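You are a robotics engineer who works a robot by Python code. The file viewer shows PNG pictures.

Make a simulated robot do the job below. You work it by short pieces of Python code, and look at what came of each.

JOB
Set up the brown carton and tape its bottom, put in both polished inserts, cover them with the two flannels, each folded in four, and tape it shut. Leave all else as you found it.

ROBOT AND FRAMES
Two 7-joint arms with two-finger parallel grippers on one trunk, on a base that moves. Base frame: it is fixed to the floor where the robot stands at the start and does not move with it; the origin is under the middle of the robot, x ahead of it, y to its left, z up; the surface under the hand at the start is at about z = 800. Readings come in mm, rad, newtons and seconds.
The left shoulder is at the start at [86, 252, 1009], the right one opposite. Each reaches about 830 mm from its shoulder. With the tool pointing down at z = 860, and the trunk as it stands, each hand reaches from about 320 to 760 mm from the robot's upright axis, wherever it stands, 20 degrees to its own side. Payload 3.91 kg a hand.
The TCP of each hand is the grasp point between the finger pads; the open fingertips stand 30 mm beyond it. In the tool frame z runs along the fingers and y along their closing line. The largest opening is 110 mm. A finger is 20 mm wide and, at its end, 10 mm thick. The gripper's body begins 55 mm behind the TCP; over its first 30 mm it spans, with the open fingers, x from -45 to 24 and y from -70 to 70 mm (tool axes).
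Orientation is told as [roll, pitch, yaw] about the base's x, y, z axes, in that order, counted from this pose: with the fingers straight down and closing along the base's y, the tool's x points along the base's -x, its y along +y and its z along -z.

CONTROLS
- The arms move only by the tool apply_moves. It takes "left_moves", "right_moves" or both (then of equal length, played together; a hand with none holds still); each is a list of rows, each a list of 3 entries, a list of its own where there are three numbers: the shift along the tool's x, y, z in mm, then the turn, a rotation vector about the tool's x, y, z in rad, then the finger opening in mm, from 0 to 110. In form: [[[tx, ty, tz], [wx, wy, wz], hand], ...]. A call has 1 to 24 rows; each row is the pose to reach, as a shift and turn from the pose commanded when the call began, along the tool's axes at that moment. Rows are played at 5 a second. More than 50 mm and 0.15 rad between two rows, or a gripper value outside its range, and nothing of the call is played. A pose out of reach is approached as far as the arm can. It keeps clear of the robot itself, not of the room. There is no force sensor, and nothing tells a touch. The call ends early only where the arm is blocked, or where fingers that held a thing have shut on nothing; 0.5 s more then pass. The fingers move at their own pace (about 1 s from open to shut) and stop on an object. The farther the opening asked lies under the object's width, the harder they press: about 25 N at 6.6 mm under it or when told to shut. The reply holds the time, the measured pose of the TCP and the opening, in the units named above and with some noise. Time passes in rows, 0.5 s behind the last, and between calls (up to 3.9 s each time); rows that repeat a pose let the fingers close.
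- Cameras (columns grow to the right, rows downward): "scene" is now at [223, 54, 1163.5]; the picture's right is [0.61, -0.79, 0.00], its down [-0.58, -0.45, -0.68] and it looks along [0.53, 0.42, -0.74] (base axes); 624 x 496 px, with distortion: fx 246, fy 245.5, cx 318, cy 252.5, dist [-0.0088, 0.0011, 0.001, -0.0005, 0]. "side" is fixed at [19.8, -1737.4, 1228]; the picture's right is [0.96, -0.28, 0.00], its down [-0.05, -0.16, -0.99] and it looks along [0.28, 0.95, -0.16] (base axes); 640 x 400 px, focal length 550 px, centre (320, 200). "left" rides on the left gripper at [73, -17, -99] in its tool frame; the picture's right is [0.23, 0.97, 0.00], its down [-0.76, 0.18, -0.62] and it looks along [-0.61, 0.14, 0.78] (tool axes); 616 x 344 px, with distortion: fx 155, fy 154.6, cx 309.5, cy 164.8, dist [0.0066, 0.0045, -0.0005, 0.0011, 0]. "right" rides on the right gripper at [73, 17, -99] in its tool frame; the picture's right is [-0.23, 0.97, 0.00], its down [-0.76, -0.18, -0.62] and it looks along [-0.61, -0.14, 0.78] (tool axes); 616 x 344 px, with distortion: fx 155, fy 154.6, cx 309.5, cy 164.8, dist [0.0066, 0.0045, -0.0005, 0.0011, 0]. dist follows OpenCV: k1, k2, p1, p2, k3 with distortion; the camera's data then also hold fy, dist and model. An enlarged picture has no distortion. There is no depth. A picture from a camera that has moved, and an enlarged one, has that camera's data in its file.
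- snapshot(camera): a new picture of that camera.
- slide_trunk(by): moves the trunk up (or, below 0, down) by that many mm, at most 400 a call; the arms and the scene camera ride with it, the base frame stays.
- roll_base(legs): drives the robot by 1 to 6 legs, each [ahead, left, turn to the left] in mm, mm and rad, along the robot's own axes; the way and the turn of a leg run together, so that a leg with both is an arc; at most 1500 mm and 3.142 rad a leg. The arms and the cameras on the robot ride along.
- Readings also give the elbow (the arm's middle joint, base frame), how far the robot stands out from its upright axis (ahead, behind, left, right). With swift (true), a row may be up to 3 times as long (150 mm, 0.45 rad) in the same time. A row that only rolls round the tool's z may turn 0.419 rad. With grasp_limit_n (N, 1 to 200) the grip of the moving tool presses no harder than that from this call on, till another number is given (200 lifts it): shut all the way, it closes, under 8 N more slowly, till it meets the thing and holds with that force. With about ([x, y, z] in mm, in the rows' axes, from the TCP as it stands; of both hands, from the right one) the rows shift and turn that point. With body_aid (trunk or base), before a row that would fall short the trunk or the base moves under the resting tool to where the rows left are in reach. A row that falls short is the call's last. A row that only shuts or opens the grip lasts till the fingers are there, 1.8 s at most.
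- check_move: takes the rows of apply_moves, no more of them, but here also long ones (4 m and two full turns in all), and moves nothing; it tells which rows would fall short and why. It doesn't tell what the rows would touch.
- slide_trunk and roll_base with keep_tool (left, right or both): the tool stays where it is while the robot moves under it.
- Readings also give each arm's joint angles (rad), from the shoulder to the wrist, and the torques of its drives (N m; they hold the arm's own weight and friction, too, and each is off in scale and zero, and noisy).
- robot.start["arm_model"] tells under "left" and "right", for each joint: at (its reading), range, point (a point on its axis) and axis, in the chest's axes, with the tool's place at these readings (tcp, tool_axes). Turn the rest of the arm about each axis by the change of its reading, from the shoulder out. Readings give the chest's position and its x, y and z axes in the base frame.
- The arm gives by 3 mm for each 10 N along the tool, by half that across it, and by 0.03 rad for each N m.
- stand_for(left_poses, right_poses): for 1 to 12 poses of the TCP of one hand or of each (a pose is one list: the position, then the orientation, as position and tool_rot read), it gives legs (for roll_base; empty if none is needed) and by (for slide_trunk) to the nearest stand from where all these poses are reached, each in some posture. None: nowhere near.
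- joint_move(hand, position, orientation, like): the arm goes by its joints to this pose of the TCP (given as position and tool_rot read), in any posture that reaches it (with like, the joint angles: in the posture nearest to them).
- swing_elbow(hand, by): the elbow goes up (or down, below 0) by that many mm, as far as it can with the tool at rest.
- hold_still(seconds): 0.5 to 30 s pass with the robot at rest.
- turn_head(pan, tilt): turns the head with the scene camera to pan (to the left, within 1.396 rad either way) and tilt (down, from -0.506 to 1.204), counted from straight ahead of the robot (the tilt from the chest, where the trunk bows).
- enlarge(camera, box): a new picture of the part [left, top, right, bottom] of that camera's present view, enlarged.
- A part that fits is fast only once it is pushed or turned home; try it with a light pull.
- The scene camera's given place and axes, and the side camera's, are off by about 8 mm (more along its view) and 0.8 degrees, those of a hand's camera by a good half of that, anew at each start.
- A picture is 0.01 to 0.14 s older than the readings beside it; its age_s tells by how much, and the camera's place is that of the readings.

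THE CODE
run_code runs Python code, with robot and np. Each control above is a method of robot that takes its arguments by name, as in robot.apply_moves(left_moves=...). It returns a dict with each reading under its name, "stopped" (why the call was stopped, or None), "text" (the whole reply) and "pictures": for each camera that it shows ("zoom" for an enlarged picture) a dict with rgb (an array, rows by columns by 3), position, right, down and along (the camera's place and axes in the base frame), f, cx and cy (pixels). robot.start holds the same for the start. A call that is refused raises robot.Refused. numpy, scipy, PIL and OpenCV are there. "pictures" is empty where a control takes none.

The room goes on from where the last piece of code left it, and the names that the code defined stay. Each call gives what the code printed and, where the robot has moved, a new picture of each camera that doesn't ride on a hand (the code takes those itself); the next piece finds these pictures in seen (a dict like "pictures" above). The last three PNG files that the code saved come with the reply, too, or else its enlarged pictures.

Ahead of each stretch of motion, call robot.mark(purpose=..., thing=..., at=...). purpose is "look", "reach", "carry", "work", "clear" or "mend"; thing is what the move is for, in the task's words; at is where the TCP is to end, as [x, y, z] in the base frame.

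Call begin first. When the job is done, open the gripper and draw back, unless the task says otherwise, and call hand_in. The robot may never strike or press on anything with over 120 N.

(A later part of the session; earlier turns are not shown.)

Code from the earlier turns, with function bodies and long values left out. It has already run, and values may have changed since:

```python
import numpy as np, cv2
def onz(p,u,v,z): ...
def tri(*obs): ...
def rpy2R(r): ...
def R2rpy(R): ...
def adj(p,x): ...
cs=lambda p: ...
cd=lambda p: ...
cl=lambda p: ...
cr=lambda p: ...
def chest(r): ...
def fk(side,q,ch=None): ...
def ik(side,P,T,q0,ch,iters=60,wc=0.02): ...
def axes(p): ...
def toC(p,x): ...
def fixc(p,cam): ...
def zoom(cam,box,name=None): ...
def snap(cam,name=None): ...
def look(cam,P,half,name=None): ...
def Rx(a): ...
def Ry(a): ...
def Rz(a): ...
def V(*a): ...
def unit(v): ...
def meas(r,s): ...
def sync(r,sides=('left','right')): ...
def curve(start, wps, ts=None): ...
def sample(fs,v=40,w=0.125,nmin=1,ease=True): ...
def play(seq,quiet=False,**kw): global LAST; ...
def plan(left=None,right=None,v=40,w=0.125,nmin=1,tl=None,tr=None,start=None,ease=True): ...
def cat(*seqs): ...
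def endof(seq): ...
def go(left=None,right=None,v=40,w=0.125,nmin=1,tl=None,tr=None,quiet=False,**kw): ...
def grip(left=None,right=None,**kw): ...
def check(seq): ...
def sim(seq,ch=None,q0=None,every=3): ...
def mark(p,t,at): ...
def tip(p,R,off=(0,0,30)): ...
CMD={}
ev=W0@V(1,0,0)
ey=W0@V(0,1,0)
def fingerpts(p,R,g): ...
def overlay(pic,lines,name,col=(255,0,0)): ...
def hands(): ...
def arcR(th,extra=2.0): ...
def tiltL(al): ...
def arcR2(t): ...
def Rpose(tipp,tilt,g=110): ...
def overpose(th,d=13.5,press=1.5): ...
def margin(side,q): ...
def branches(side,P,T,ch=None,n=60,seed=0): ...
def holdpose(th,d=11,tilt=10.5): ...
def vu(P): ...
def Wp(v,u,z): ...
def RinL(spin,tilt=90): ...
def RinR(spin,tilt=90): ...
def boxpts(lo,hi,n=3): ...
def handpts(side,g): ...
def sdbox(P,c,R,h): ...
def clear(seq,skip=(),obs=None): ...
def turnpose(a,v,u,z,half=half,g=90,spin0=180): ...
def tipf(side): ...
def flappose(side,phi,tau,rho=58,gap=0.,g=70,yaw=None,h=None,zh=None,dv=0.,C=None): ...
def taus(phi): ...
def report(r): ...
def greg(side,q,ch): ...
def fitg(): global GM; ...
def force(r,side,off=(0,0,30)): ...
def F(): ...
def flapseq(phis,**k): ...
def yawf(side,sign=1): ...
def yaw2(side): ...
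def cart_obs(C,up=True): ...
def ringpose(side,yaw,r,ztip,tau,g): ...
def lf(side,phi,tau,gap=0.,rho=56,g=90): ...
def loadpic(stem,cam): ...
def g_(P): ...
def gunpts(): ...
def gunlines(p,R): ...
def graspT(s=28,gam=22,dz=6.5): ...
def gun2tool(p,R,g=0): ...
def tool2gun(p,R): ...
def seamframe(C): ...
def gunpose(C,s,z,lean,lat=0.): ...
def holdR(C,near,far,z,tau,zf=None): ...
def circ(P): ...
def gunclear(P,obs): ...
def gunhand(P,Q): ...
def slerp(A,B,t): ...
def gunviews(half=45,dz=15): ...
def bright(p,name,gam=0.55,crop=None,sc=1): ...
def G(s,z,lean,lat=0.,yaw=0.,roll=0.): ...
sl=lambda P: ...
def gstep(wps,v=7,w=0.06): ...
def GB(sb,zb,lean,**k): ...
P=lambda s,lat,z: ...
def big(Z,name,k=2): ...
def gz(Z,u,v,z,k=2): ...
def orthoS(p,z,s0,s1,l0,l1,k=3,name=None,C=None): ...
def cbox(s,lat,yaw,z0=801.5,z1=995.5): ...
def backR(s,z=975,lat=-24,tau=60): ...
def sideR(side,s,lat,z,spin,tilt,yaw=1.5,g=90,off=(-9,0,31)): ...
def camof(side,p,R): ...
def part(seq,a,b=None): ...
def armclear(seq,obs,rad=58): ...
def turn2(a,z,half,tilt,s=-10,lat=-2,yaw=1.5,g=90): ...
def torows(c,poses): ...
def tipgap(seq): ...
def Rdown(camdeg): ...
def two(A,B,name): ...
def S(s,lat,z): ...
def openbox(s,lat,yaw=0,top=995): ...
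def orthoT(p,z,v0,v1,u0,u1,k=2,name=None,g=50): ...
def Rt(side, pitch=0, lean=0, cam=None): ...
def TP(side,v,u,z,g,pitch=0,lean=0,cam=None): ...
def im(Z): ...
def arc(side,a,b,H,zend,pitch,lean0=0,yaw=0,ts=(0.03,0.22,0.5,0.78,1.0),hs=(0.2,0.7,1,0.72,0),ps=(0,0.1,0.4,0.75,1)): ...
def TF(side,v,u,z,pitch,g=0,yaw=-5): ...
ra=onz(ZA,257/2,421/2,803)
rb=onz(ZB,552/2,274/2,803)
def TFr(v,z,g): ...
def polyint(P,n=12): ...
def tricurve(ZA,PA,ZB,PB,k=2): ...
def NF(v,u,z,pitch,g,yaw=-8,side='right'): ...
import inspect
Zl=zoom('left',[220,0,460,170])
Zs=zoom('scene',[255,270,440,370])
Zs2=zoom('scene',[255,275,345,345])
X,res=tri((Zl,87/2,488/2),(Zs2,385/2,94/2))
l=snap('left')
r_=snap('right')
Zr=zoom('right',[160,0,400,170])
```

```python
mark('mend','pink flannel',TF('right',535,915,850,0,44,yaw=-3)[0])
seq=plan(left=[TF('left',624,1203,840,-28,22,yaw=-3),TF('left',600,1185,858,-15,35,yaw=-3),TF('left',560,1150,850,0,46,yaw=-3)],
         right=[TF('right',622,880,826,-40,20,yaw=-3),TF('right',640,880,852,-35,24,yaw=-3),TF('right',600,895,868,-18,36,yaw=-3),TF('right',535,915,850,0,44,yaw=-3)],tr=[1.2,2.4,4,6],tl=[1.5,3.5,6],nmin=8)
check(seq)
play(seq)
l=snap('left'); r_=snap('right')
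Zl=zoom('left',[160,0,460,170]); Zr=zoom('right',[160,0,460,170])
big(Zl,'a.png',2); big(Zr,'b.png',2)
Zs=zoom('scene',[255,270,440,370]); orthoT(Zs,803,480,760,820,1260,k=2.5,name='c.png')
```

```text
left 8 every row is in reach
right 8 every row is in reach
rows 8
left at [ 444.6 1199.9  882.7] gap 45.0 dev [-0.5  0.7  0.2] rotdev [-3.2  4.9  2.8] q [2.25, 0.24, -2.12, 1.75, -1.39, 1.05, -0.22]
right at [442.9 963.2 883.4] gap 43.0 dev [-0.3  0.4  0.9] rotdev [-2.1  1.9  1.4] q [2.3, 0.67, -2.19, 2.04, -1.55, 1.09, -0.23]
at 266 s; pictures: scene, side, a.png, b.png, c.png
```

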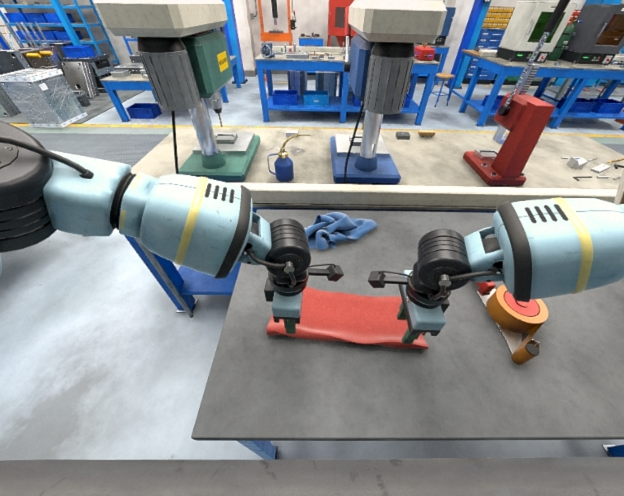

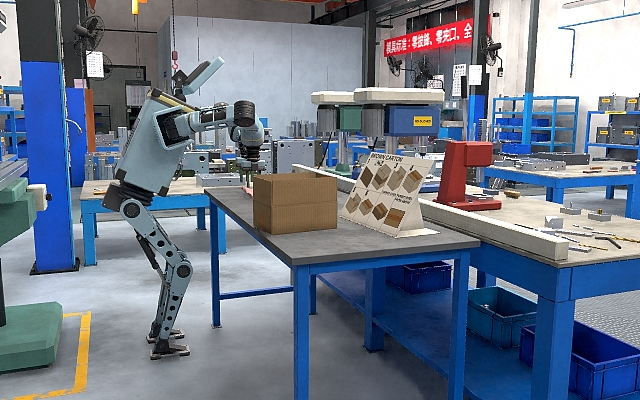

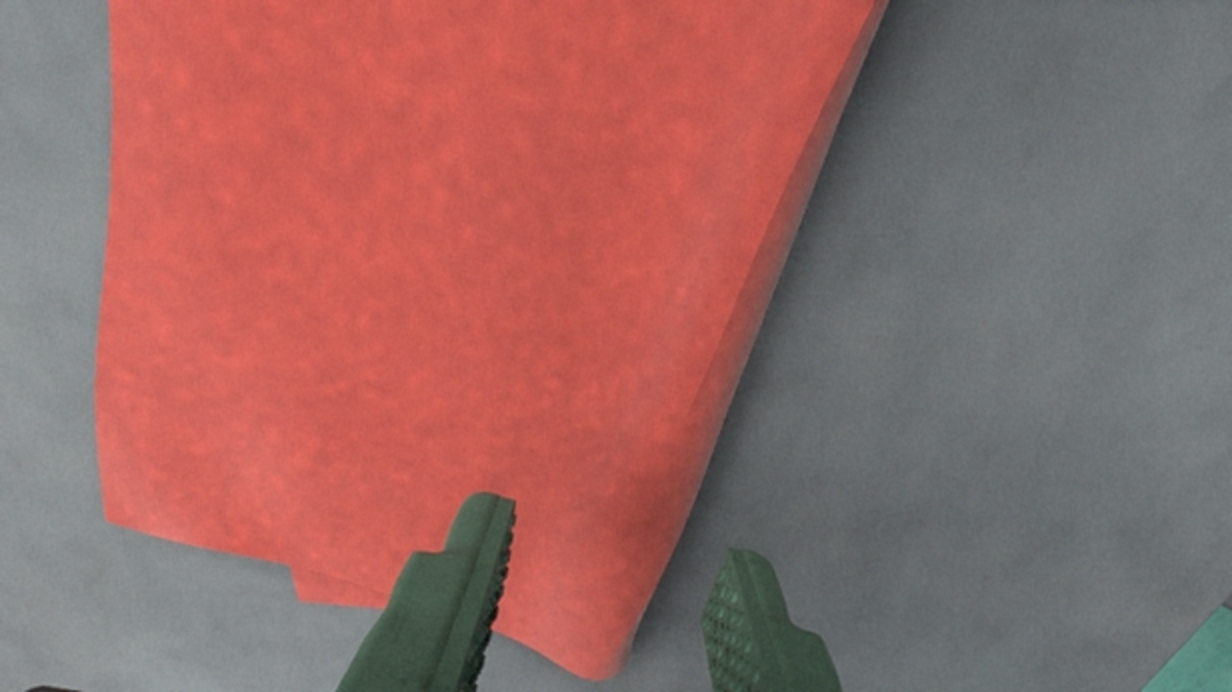

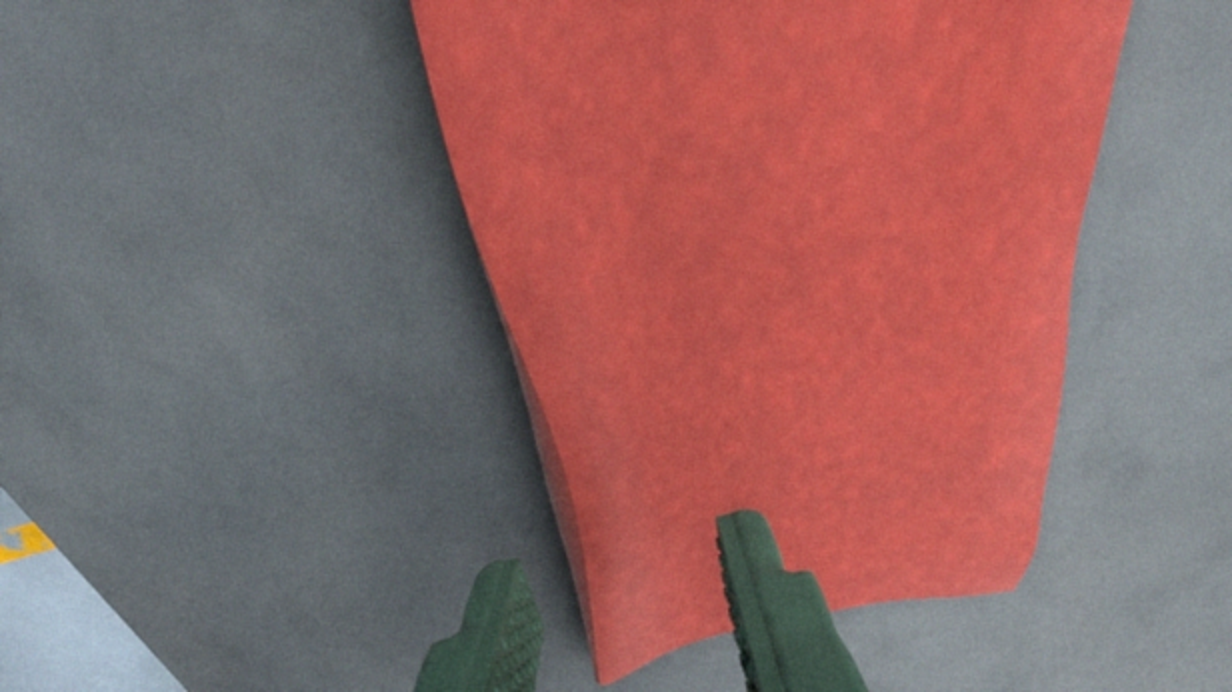

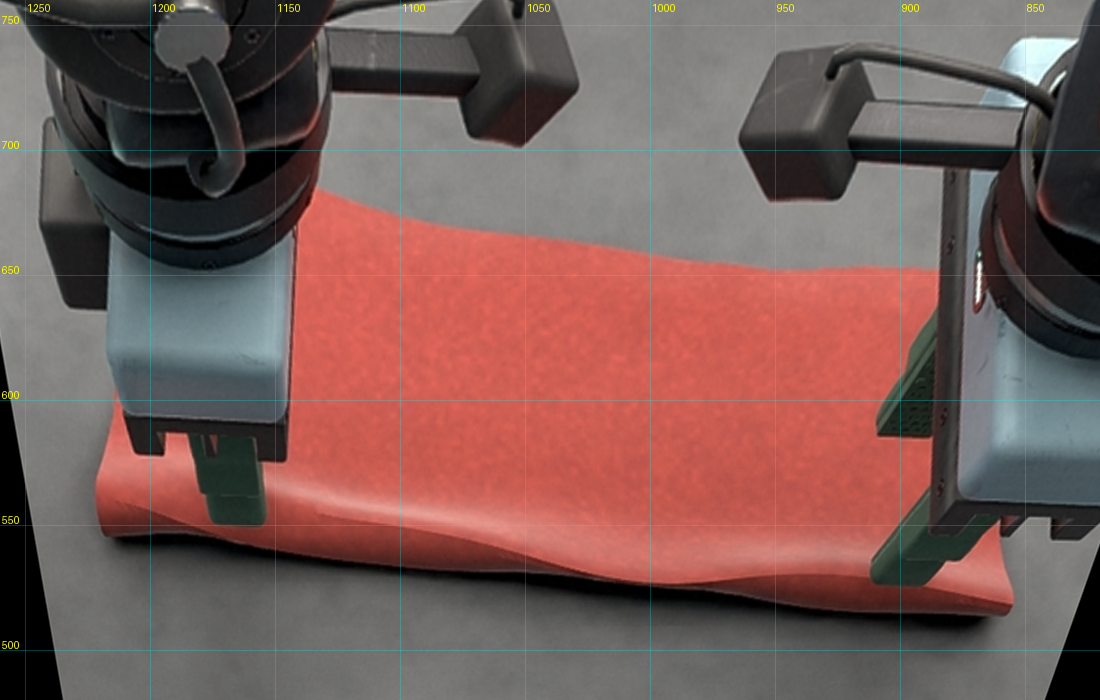

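```python
for px in [(690,510),(760,330),(640,630),(595,680)]:
    print(np.round(vu(onz(Zl,px[0]/2,px[1]/2,810))))
print('top corner',vu(onz(Zl,106/2,520/2,803)),'bottom',vu(onz(Zl,299/2,601/2,803)))
print('right corner',vu(onz(Zr,1017/2,589/2,803)),vu(onz(Zr,1036/2,550/2,803)),vu(onz(Zr,605/2,684/2,806)))
def FF(vf,u,z,g=60): return TF('left',vf-g/2,u,z,0,g,yaw=-4)
mark('mend','pink flannel',FF(546,1180,805.5)[0])
seq=cat(plan(left=[FF(594,1175,822),FF(592,1176,806)],v=25,nmin=4))
seq=cat(seq,plan(left=[FF(546,1180,805.5)],v=10,start=endof(seq),ease=False))
play(seq); F()
Zl=zoom('left',[120,0,460,190]); big(Zl,'a.png',2)
Zs=zoom('scene',[255,270,440,370]); orthoT(Zs,803,480,760,820,1260,k=2.5,name='c.png')
```

```text
[ 537. 1153.  810.]
[ 533. 1106.  810.]
[ 542. 1196.  810.]
[ 553. 1219.  810.]
top corner [ 704.6 1191.5  803. ] bottom [ 651.9 1210.1  803. ]
right corner [649.3 849.3 803. ] [653.5 862.6 803. ] [511.  848.6 806. ]
rows 9
left at [ 398.1 1226.   838.1] gap 59.0 dev [-0.3  1.3  0.1] rotdev [-0.9 -2.  -1.7] q [2.22, 0.3, -2.23, 1.92, -1.57, 0.95, -0.08]
right at [442.6 963.2 882.7] gap 43.0 dev [-0.6  0.4  0.2] rotdev [-2.1  2.9  3.4] q [2.29, 0.67, -2.19, 2.03, -1.55, 1.08, -0.24]
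F ('left', array([ 0.8, -0. , -0.1])) ('right', array([ 1. , -0.2,  0.2]))
at 269 s; pictures: scene, side, a.png, c.png
```

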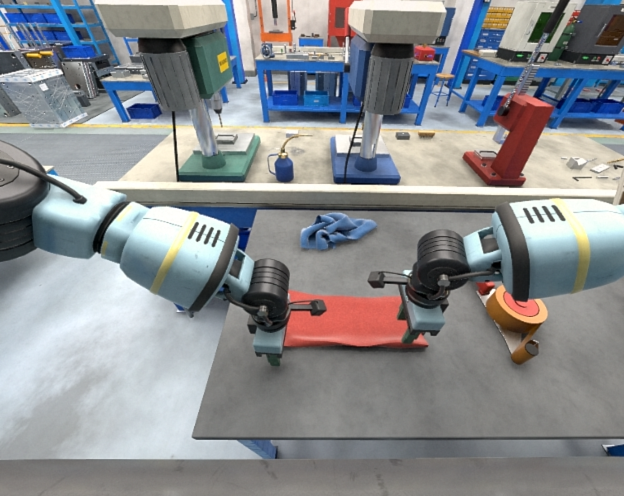

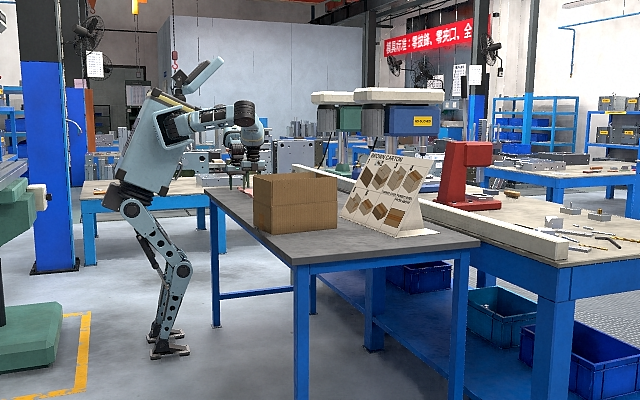

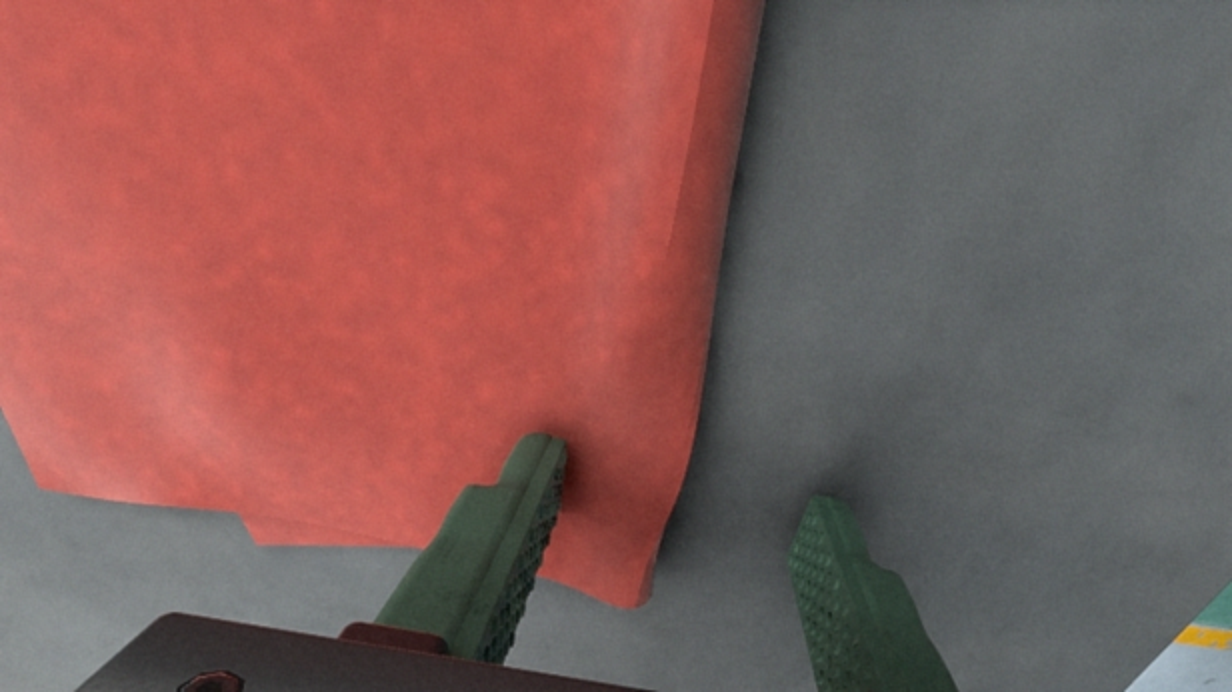

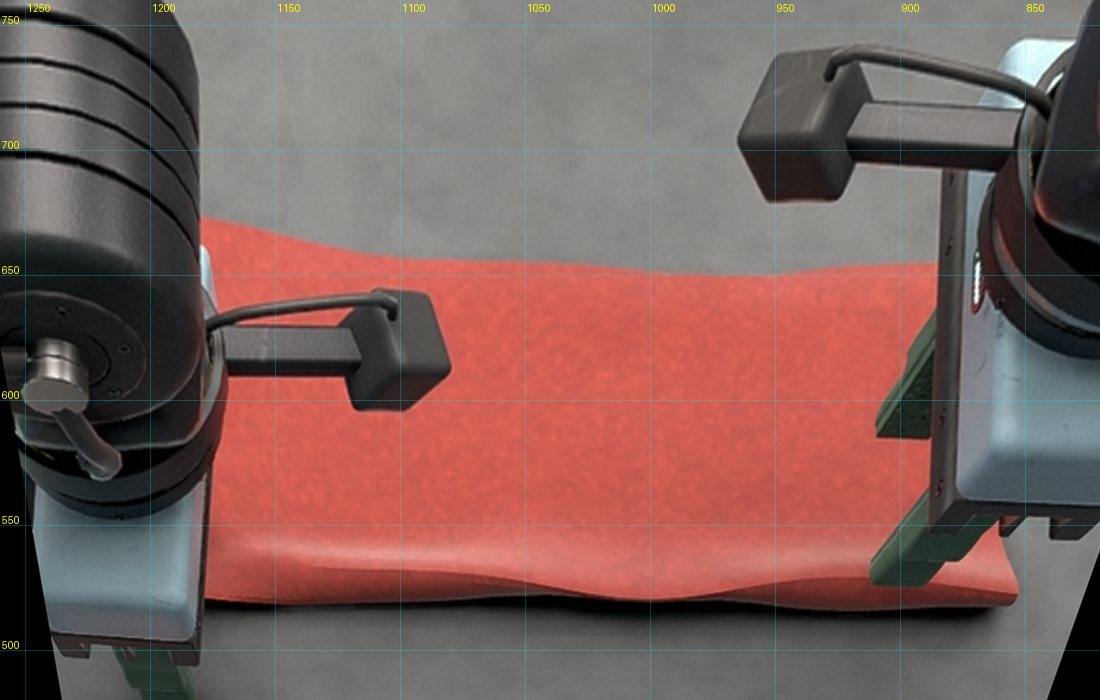

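```python
print('top corner',vu(onz(Zl,40/2,488/2,803)),'bottom',vu(onz(Zl,258/2,544/2,803)))
for px in [(640,605),(670,520),(700,420),(740,160)]:
    print(np.round(vu(onz(Zl,px[0]/2,px[1]/2,810))))
Zl2=zoom('left',[230,90,340,152]); big(Zl2,'a.png',2)
Zside=look('side',Wp(530,1100,810),50); big(Zside,'b.png',2)
```

```text
top corner [ 679.7 1208.   803. ] bottom [ 629.7 1216.7  803. ]
[ 524. 1215.  810.]
[ 520. 1186.  810.]
[ 517. 1159.  810.]
[ 519. 1112.  810.]
at 269 s; pictures: a.png, b.png
```

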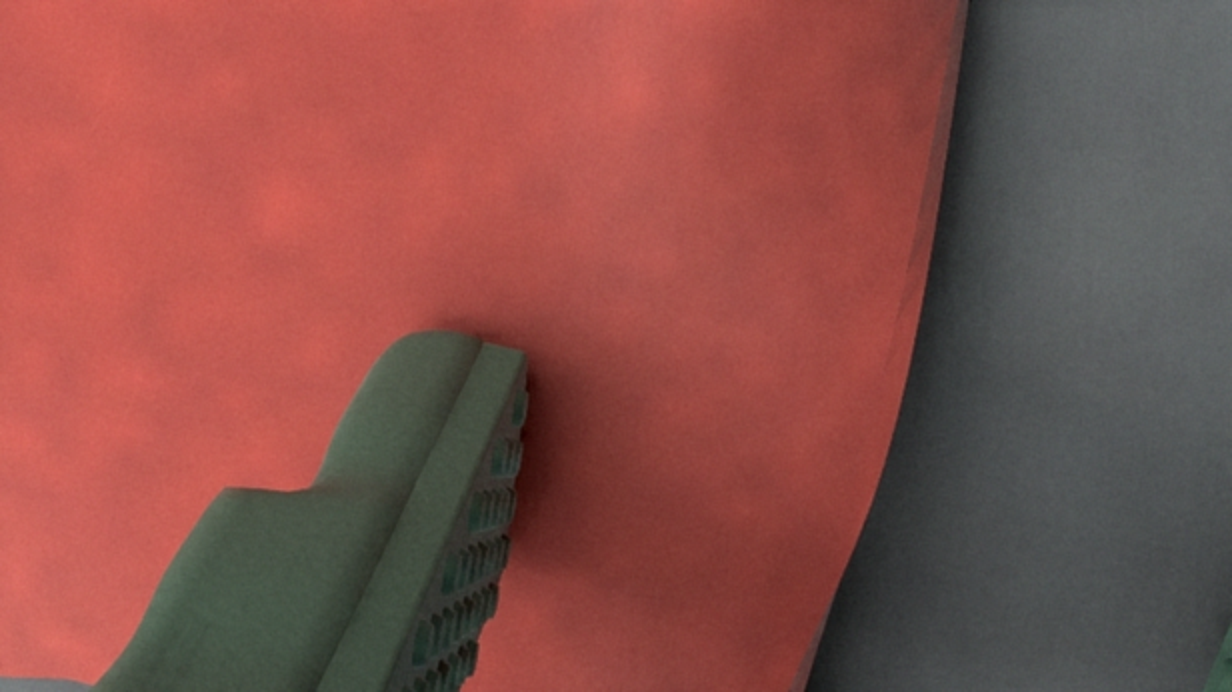

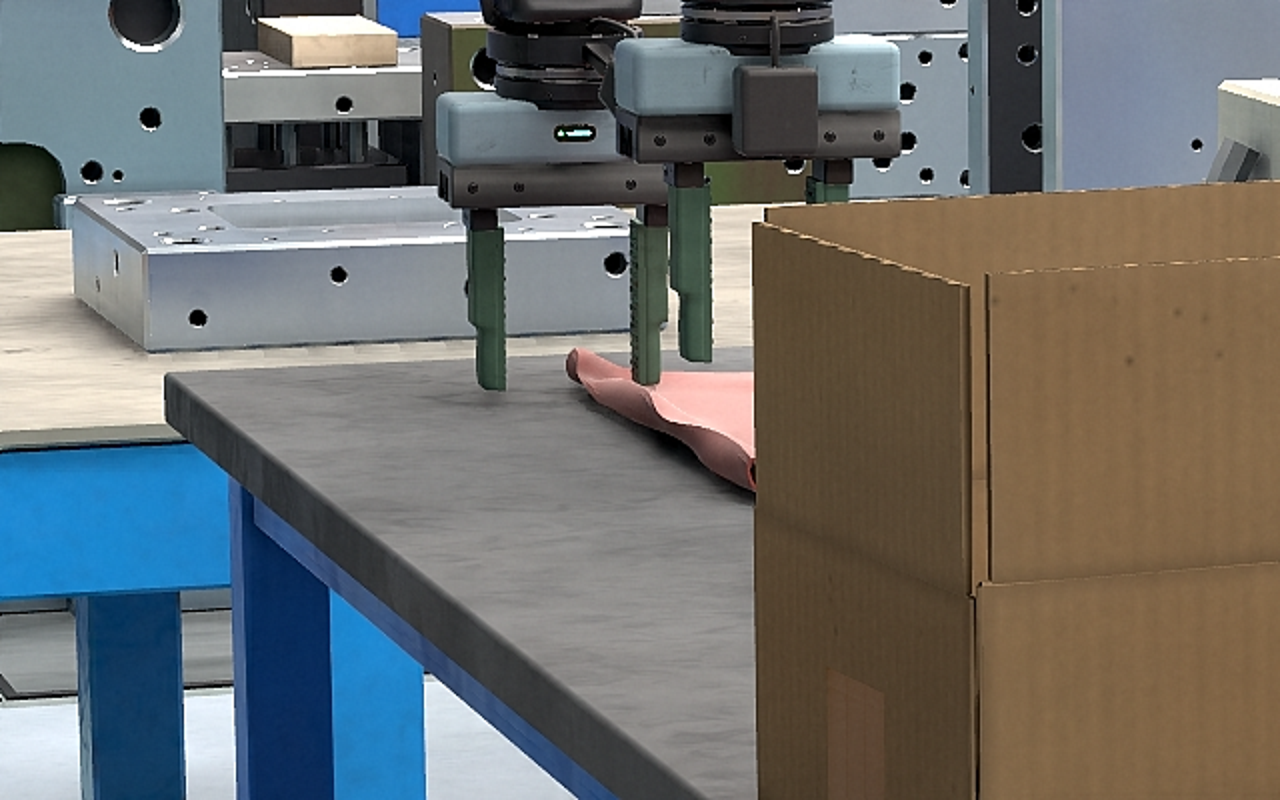

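```python
Zr=zoom('right',[160,0,460,190]); big(Zr,'a.png',2)
Zs=zoom('scene',[370,300,440,356]); big(Zs,'b.png',2)
print(CMD['right'], vu(CMD['right'][0]))
```

```text
[array([443.2, 962.8, 882.5]), array([[-0.,  1.,  0.],
       [ 1.,  0.,  0.],
       [ 0.,  0., -1.]]), 44.0] [535.  915.  882.5]
at 269 s; pictures: a.png, b.png
```

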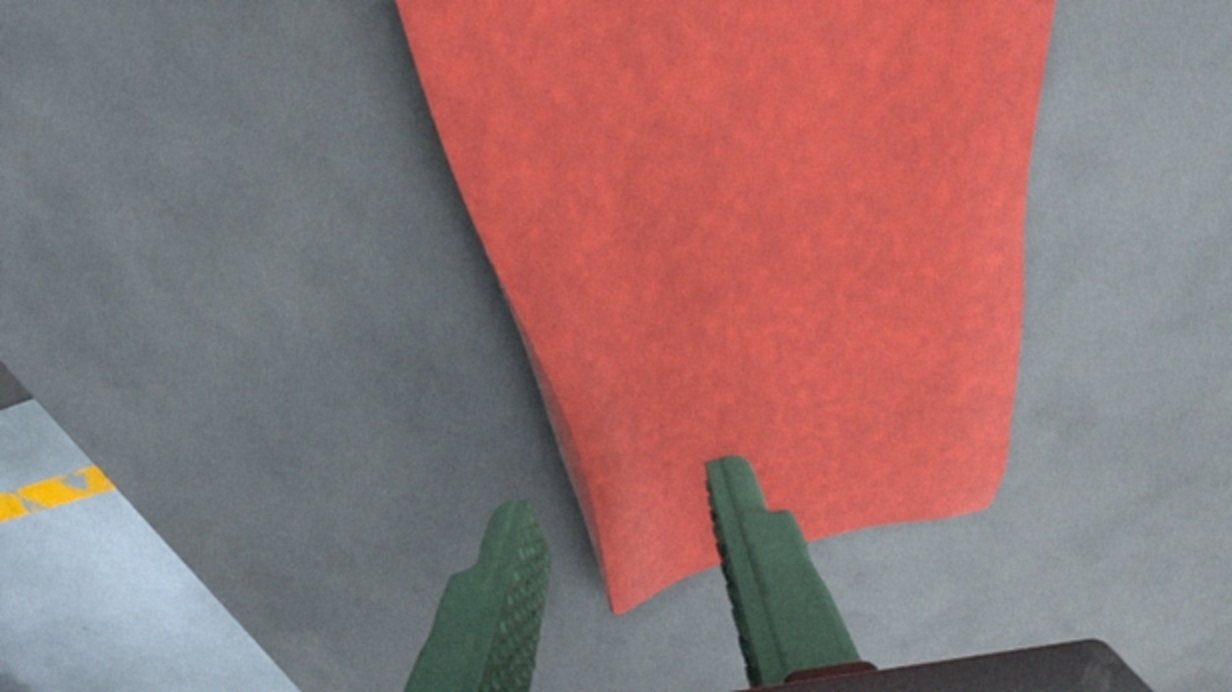

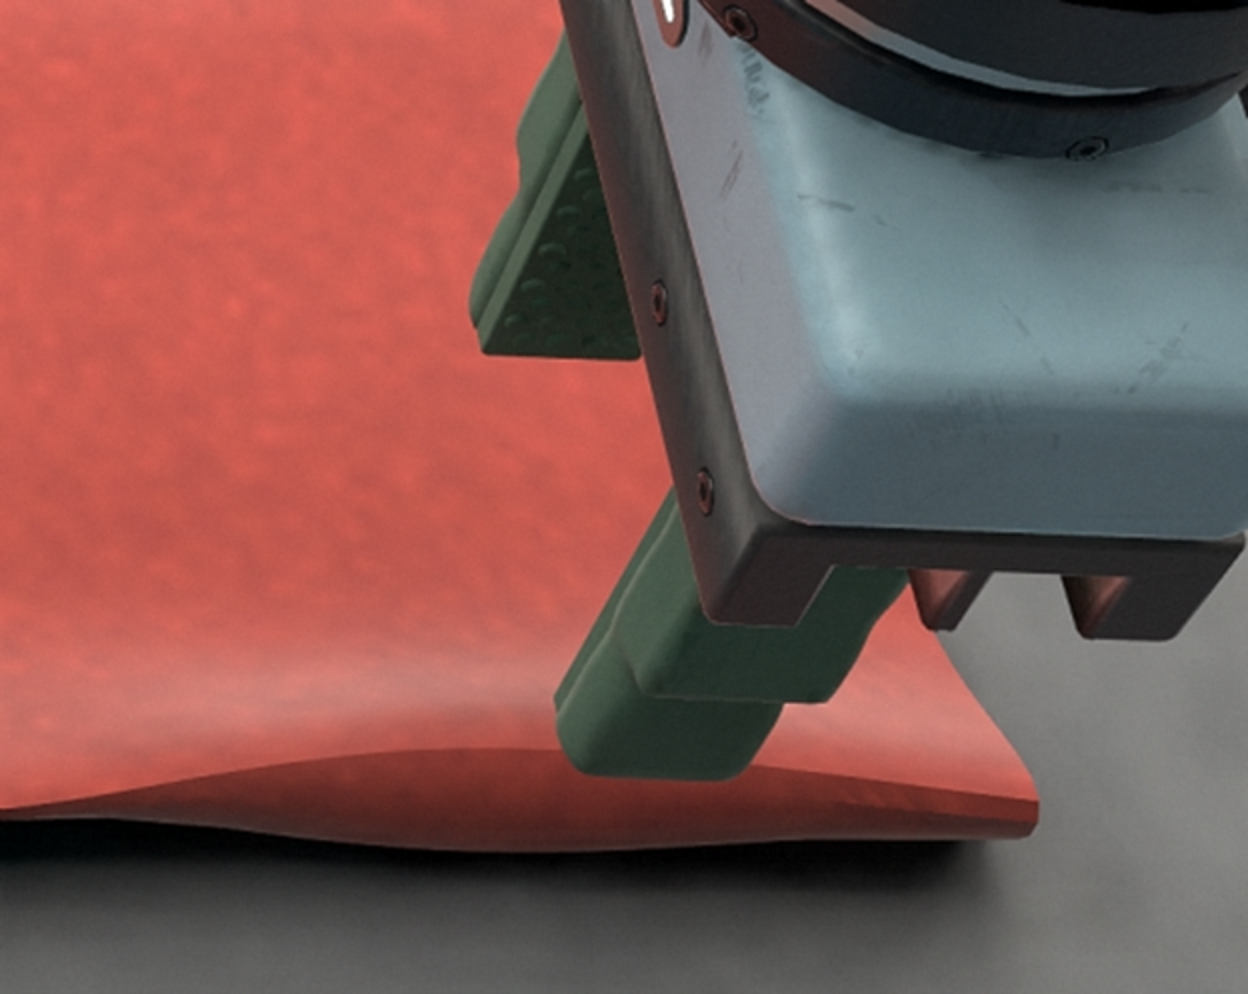

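```python
for px in [(618,612),(590,540),(560,450),(530,350),(480,240)]:
    print(np.round(vu(onz(Zr,px[0]/2,px[1]/2,808)),1))
print('corner',vu(onz(Zr,990/2,507/2,803)))
X,res=tri((Zr,618/2,612/2),(Zs,1038/2,815/2)); print(vu(X),res)
def FP(side,v,u,z,pitch,g,yaw=0):
    R=Rt(side,pitch,0,(90 if side=='right' else -90)+yaw); y=R[:,1] if R[:,1]@ev>0 else -R[:,1]
    return [tip(Wp(v,u,z)-y*g/2,R,(0,0,32.5)),R,g]
for g in (40,20,0):
    P=FP('left',547,1180,805,-15,g); y=P[1][:,1]; t=P[0]+P[1][:,2]*32.5
    print(g,vu(t+y*g/2),vu(t-y*g/2))
print(vu(CMD['left'][0]))
```

```text
[515.8 848.4 808. ]
[515.1 883.4 808. ]
[516.  918.6 808. ]
[517.7 949.7 808. ]
[514.9 978.5 808. ]
corner [653.3 856.5 803. ]
[516.7 856.6 814.6] [2.4, 2.4]
40 [ 508.4 1180.   815.4] [ 547. 1180.  805.]
20 [ 527.7 1180.   810.2] [ 547. 1180.  805.]
0 [ 547. 1180.  805.] [ 547. 1180.  805.]
[ 516. 1180.  838.]
at 269 s; pictures: none, as the robot has not moved
```

```python
mark('mend','pink flannel',FP('left',548,1180,805,-15,0)[0])
seq=plan(left=[FP('left',547,1180,807,-8,50,-2),FP('left',548,1180,805,-15,40)],right=[FP('right',541,892,820,-6,42),FP('right',540,890,802.5,-8,40)],v=20,nmin=5)
cl={'left':[FP('left',548,1180,805,-15,g) for g in list(range(36,-1,-4))+[0,0]],'right':[FP('right',540,890,802.5,-8,g) for g in list(range(36,-1,-4))+[0,0]]}
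check(seq)
play(seq); F()
Zl=zoom('left',[200,50,420,172]); Zr=zoom('right',[200,50,420,172]); two(im(Zl),im(Zr),'a.png')
Zside=look('side',Wp(530,1100,810),50); big(Zside,'b.png',2)
```

```text
left 5 every row is in reach
right 5 every row is in reach
rows 5
left at [ 419.6 1227.2  843.2] gap 40.5 dev [0.2 0.4 1.6] rotdev [-0.1  1.2 -0.5] q [2.12, 0.3, -2.13, 1.65, -1.21, 1.13, -0.4]
right at [434.2 937.2 837.7] gap 40.0 dev [-1.2  0.2  0.2] rotdev [-3.8 -2.  -1.9] q [2.14, 0.72, -2.16, 1.94, -1.52, 1.12, -0.43]
F ('left', array([1.1, 1. , 3.9])) ('right', array([ 1.2, -0.6,  0.7]))
at 270 s; pictures: scene, side, a.png, b.png
```

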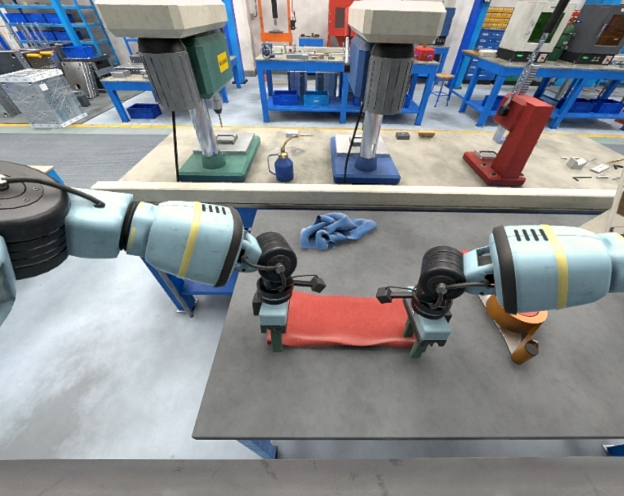

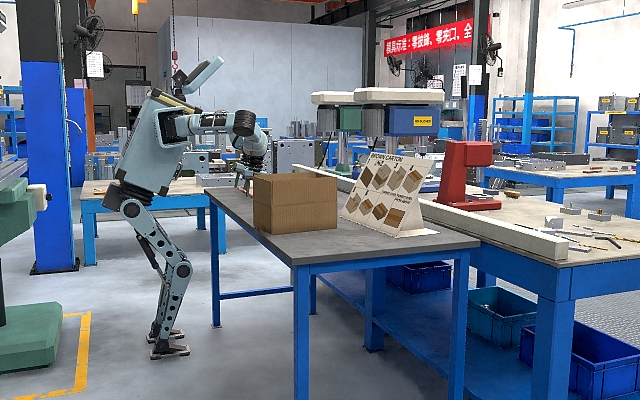

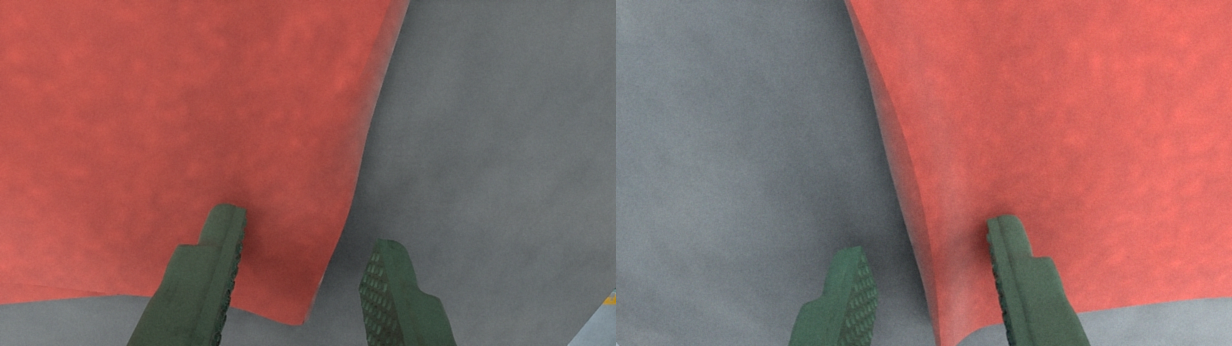

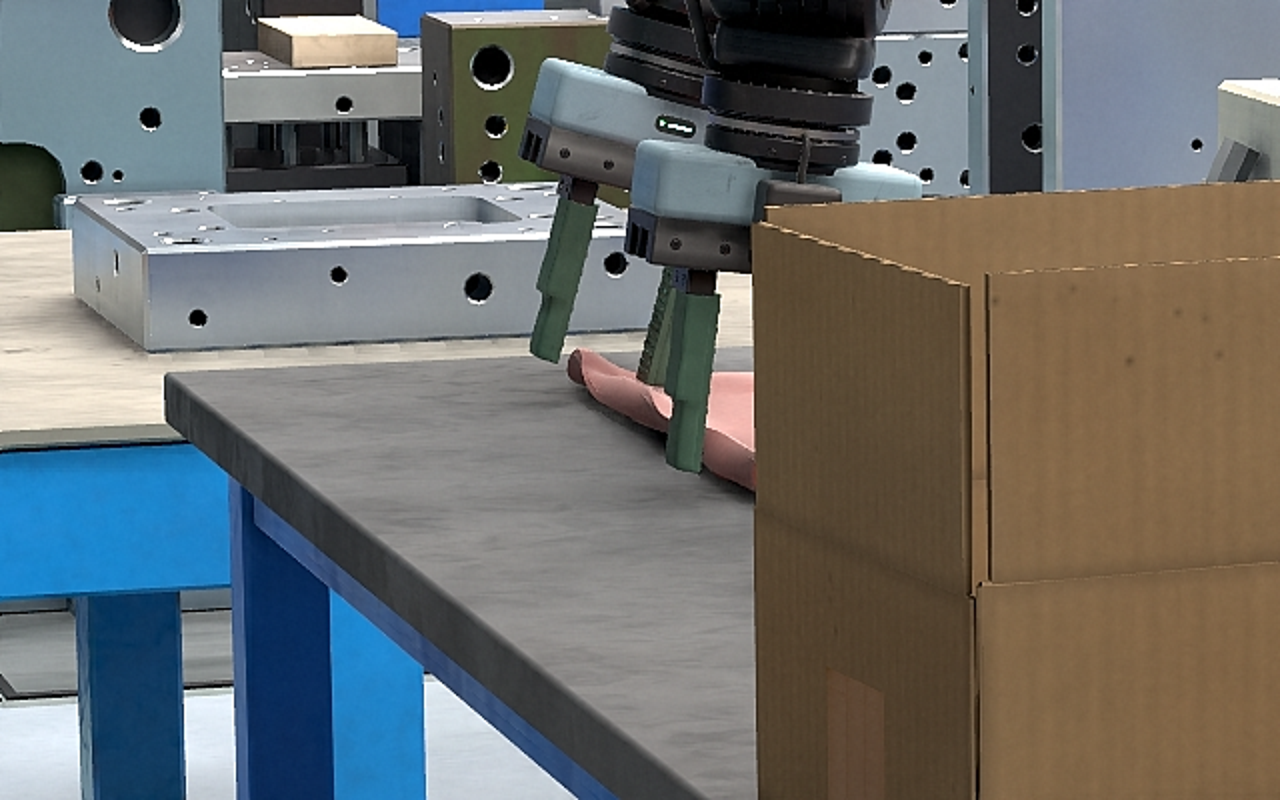

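```python
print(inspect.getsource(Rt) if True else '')
def UP(side,v,u,z,g,cam,pitch=0,lean=0,which=-1):
    # closing along u; (v,u,z) = inner tip edge of the finger on the 'which' side (-1: right one, +1: left one)
    R=Rt(side,pitch,lean,cam); y=R[:,1] if R[:,1]@ey>0 else -R[:,1]
    return [tip(Wp(v,u,z)-which*y*g/2,R,(0,0,32.5)),R,g]
for cam in (-10,-190):
    seq=plan(left=[FP('left',560,1180,835,-10,42),UP('left',620,1158,840,44,(cam-90)/2),UP('left',658,1154,820,44,cam),UP('left',658,1154,801,44,cam)])
    print(cam); sim(seq,every=4)
```

```text
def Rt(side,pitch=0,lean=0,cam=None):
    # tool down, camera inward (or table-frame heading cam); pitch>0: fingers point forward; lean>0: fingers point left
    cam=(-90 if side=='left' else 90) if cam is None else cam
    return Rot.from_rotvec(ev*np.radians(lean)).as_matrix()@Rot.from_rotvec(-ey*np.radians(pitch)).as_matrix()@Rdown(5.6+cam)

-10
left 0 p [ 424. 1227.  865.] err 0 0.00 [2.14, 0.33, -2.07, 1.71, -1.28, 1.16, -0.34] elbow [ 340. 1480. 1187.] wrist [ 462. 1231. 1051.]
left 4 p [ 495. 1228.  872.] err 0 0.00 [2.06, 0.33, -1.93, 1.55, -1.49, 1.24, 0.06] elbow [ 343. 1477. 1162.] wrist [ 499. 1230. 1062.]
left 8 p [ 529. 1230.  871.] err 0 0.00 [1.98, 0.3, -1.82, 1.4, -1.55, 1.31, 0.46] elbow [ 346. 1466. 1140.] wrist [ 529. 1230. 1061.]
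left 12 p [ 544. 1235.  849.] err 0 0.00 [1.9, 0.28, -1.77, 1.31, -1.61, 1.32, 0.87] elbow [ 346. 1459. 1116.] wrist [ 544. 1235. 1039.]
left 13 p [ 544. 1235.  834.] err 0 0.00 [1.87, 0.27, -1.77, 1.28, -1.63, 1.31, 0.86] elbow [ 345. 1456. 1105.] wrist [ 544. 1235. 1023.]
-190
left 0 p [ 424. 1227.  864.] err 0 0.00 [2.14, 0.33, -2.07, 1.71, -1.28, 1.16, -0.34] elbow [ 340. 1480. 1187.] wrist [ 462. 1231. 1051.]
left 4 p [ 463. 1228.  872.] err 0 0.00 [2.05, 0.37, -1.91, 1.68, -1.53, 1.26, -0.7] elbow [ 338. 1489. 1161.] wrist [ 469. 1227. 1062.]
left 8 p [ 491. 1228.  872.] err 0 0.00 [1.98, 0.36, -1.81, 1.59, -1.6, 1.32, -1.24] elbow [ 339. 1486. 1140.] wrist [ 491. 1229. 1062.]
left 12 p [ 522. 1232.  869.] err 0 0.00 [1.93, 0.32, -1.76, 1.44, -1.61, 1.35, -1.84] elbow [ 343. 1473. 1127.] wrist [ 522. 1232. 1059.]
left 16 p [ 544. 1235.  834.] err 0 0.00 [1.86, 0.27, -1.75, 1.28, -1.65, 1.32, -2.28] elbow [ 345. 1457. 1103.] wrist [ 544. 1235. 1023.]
at 270 s; pictures: none, as the robot has not moved
```

```python
CP=lambda v,u,z,g,pitch=0,cam=-8: UP('left',v,u,z,g,cam,pitch)
mark('mend','pink flannel',CP(658,1154,801,44)[0])
seq=plan(left=[FP('left',552,1180,832,-12,42),UP('left',620,1158,840,44,-50),CP(656,1154,825,44),CP(658,1154,812,44)],right=[FP('right',540,890,802.0,-8,40)])
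play(seq); F()
Zl=zoom('left',[170,20,450,176]); big(Zl,'a.png',2)
orthoT(Zl,803,590,720,1100,1260,k=5,name='b.png',g=10)
```

```text
rows 14
left at [ 542.6 1235.7  844. ] gap 43.8 dev [-0.6  1.  -0.5] rotdev [-2.   0.1  1.3] q [2.15, 0.17, -2.21, 1.31, -1.23, 1.02, 0.87]
right at [434.5 937.2 837.7] gap 40.0 dev [-0.9  0.2  0.7] rotdev [-3.6 -4.  -1.9] q [2.14, 0.72, -2.16, 1.94, -1.52, 1.13, -0.42]
F ('left', array([ 0.9,  0.5, -0.6])) ('right', array([ 0.9, -0.8, -0.4]))
at 273 s; pictures: scene, side, a.png, b.png
```

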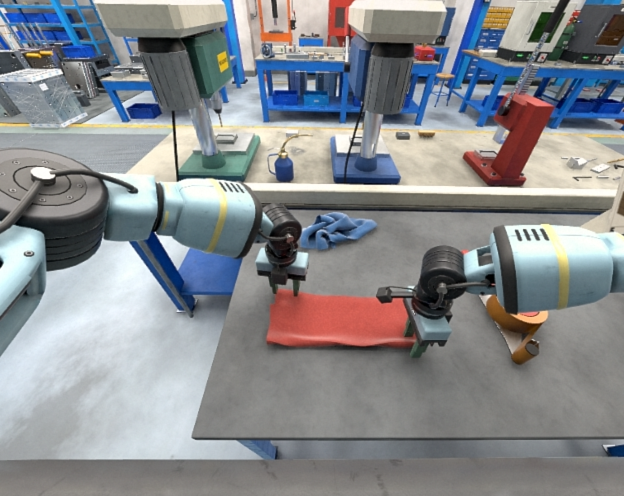

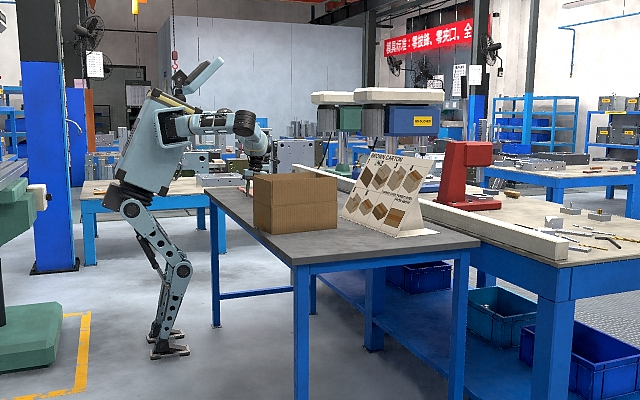

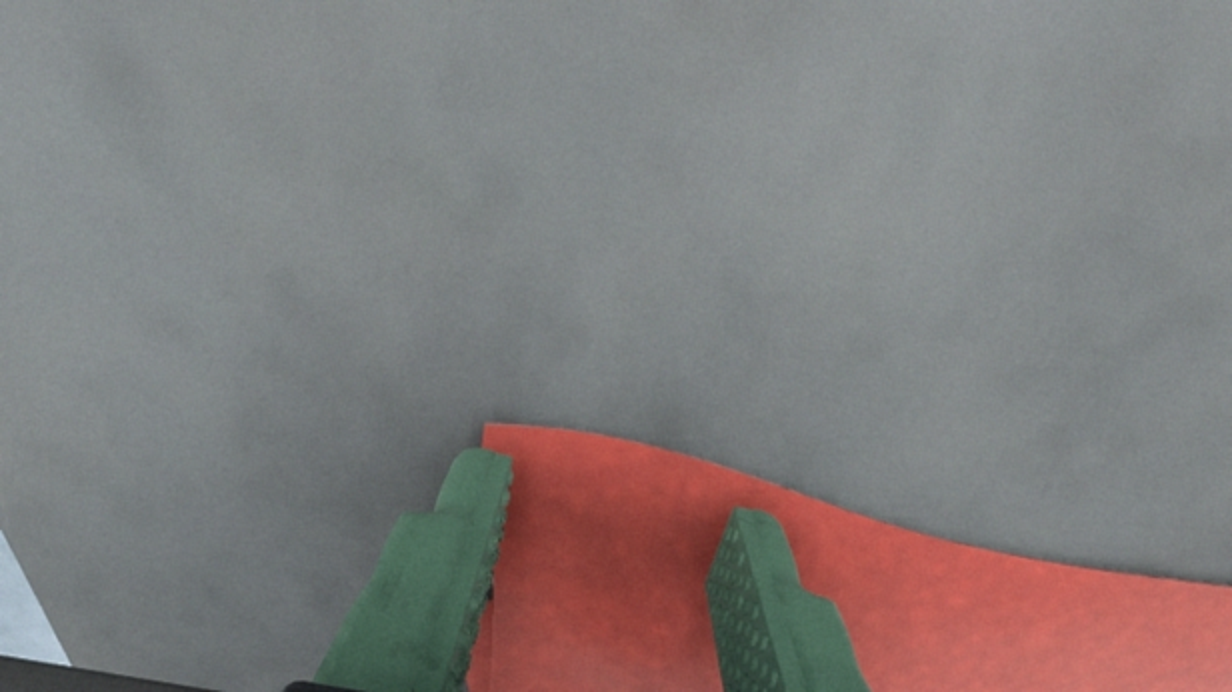

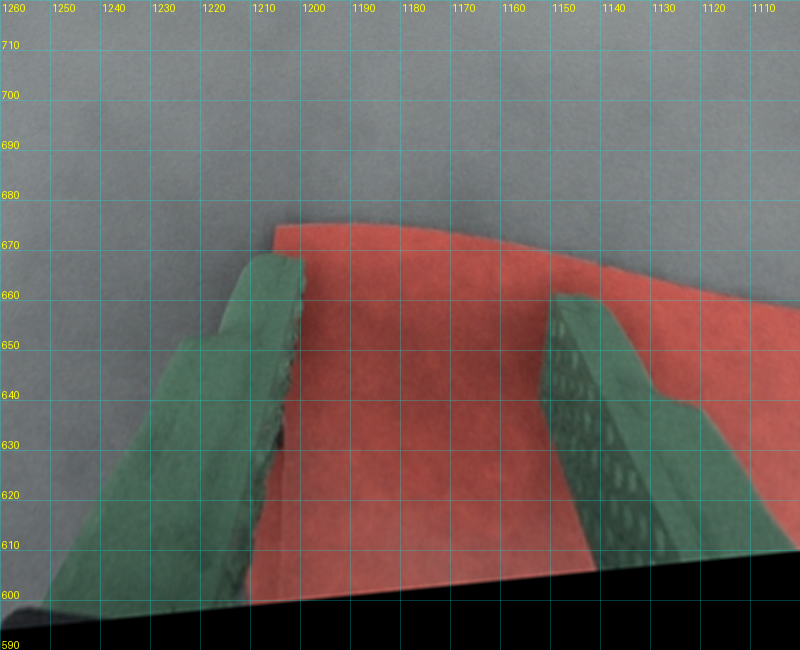

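```python
go(left=[CP(659,1151,800.9,44)],v=8,nmin=3); F()
Zl=zoom('left',[200,60,420,184]); big(Zl,'a.png',2)
```

```text
rows 3
left at [ 544.3 1233.2  836.8] gap 43.5 dev [-0.2  1.4  3.4] rotdev [-5.1 -1.8  0.3] q [2.13, 0.16, -2.21, 1.29, -1.24, 1.02, 0.86]
right at [434.4 937.3 837.3] gap 39.8 dev [-1.   0.3  0.3] rotdev [-3.6 -4.  -1.9] q [2.14, 0.72, -2.16, 1.94, -1.52, 1.12, -0.43]
F ('left', array([0.1, 1. , 5.5])) ('right', array([ 0.8, -0.6,  1.4]))
at 274 s; pictures: scene, side, a.png
```

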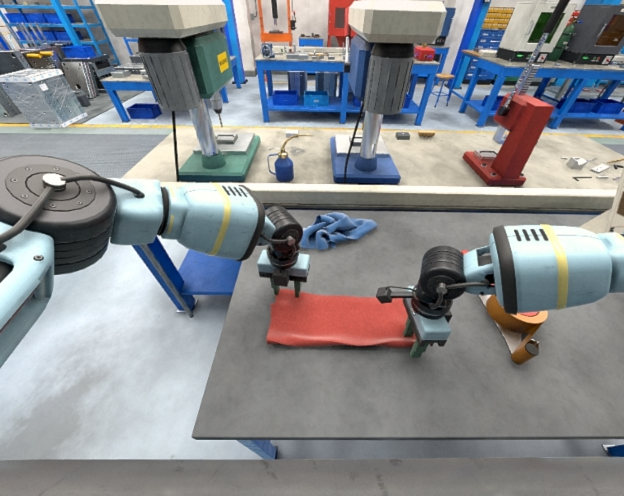

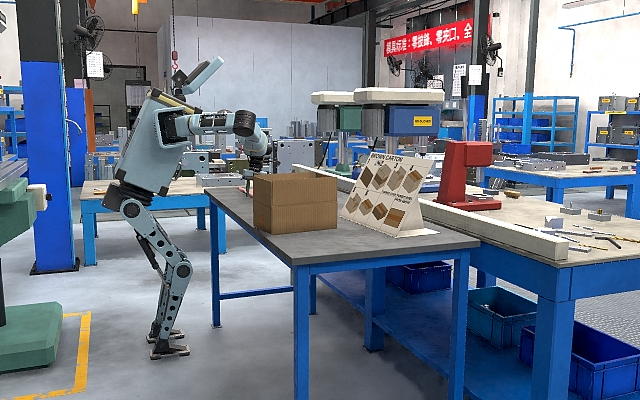

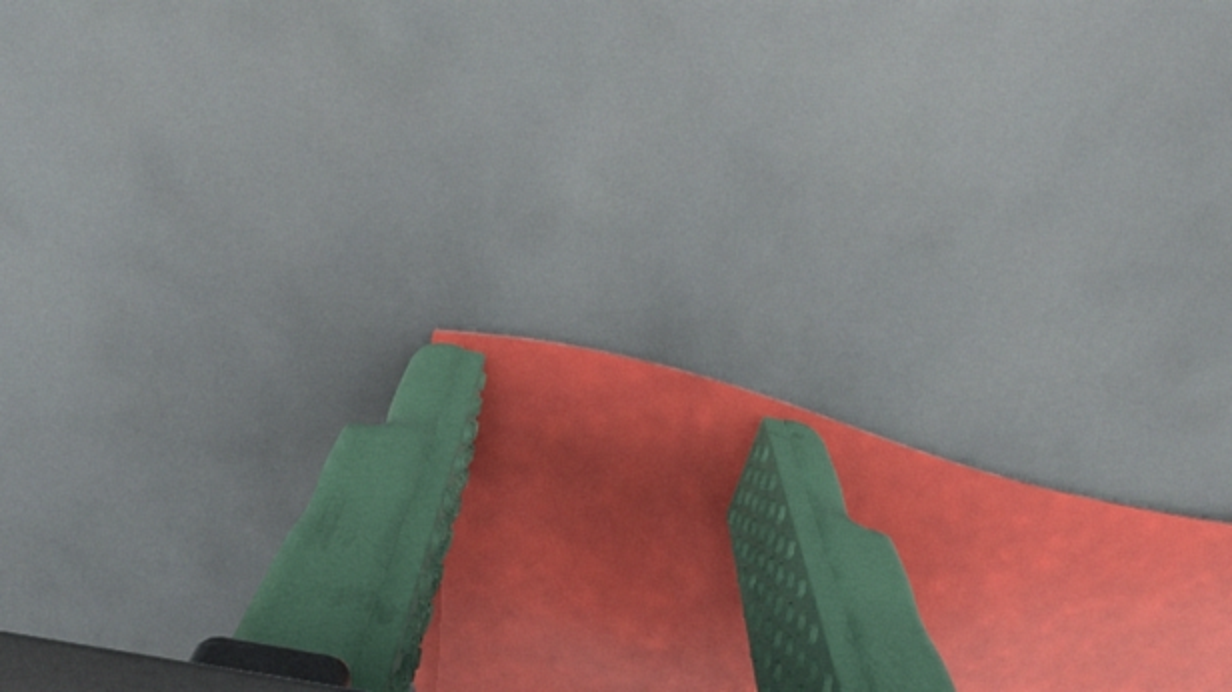

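```python
play({'left':[CP(659,1151,802.0,g) for g in list(range(40,-1,-4))+[0,0,0]]}); F()
Zl=zoom('left',[200,60,420,184]); big(Zl,'a.png',2)
Zs=zoom('scene',[255,270,345,355]); big(Zs,'b.png',2)
```

```text
rows 14
left at [ 543.6 1210.5  836.4] gap 2.5 dev [0.1 0.7 1.9] rotdev [-2.2 -4.9  1.3] q [2.12, 0.11, -2.2, 1.26, -1.24, 1.03, 0.89]
right at [434.7 937.2 837.4] gap 39.8 dev [-0.7  0.2  0.4] rotdev [-3.6 -4.  -1.9] q [2.14, 0.72, -2.16, 1.94, -1.52, 1.13, -0.42]
F ('left', array([1.6, 0.9, 2.1])) ('right', array([ 0.7, -0.4,  1.9]))
at 277 s; pictures: scene, side, a.png, b.png
```

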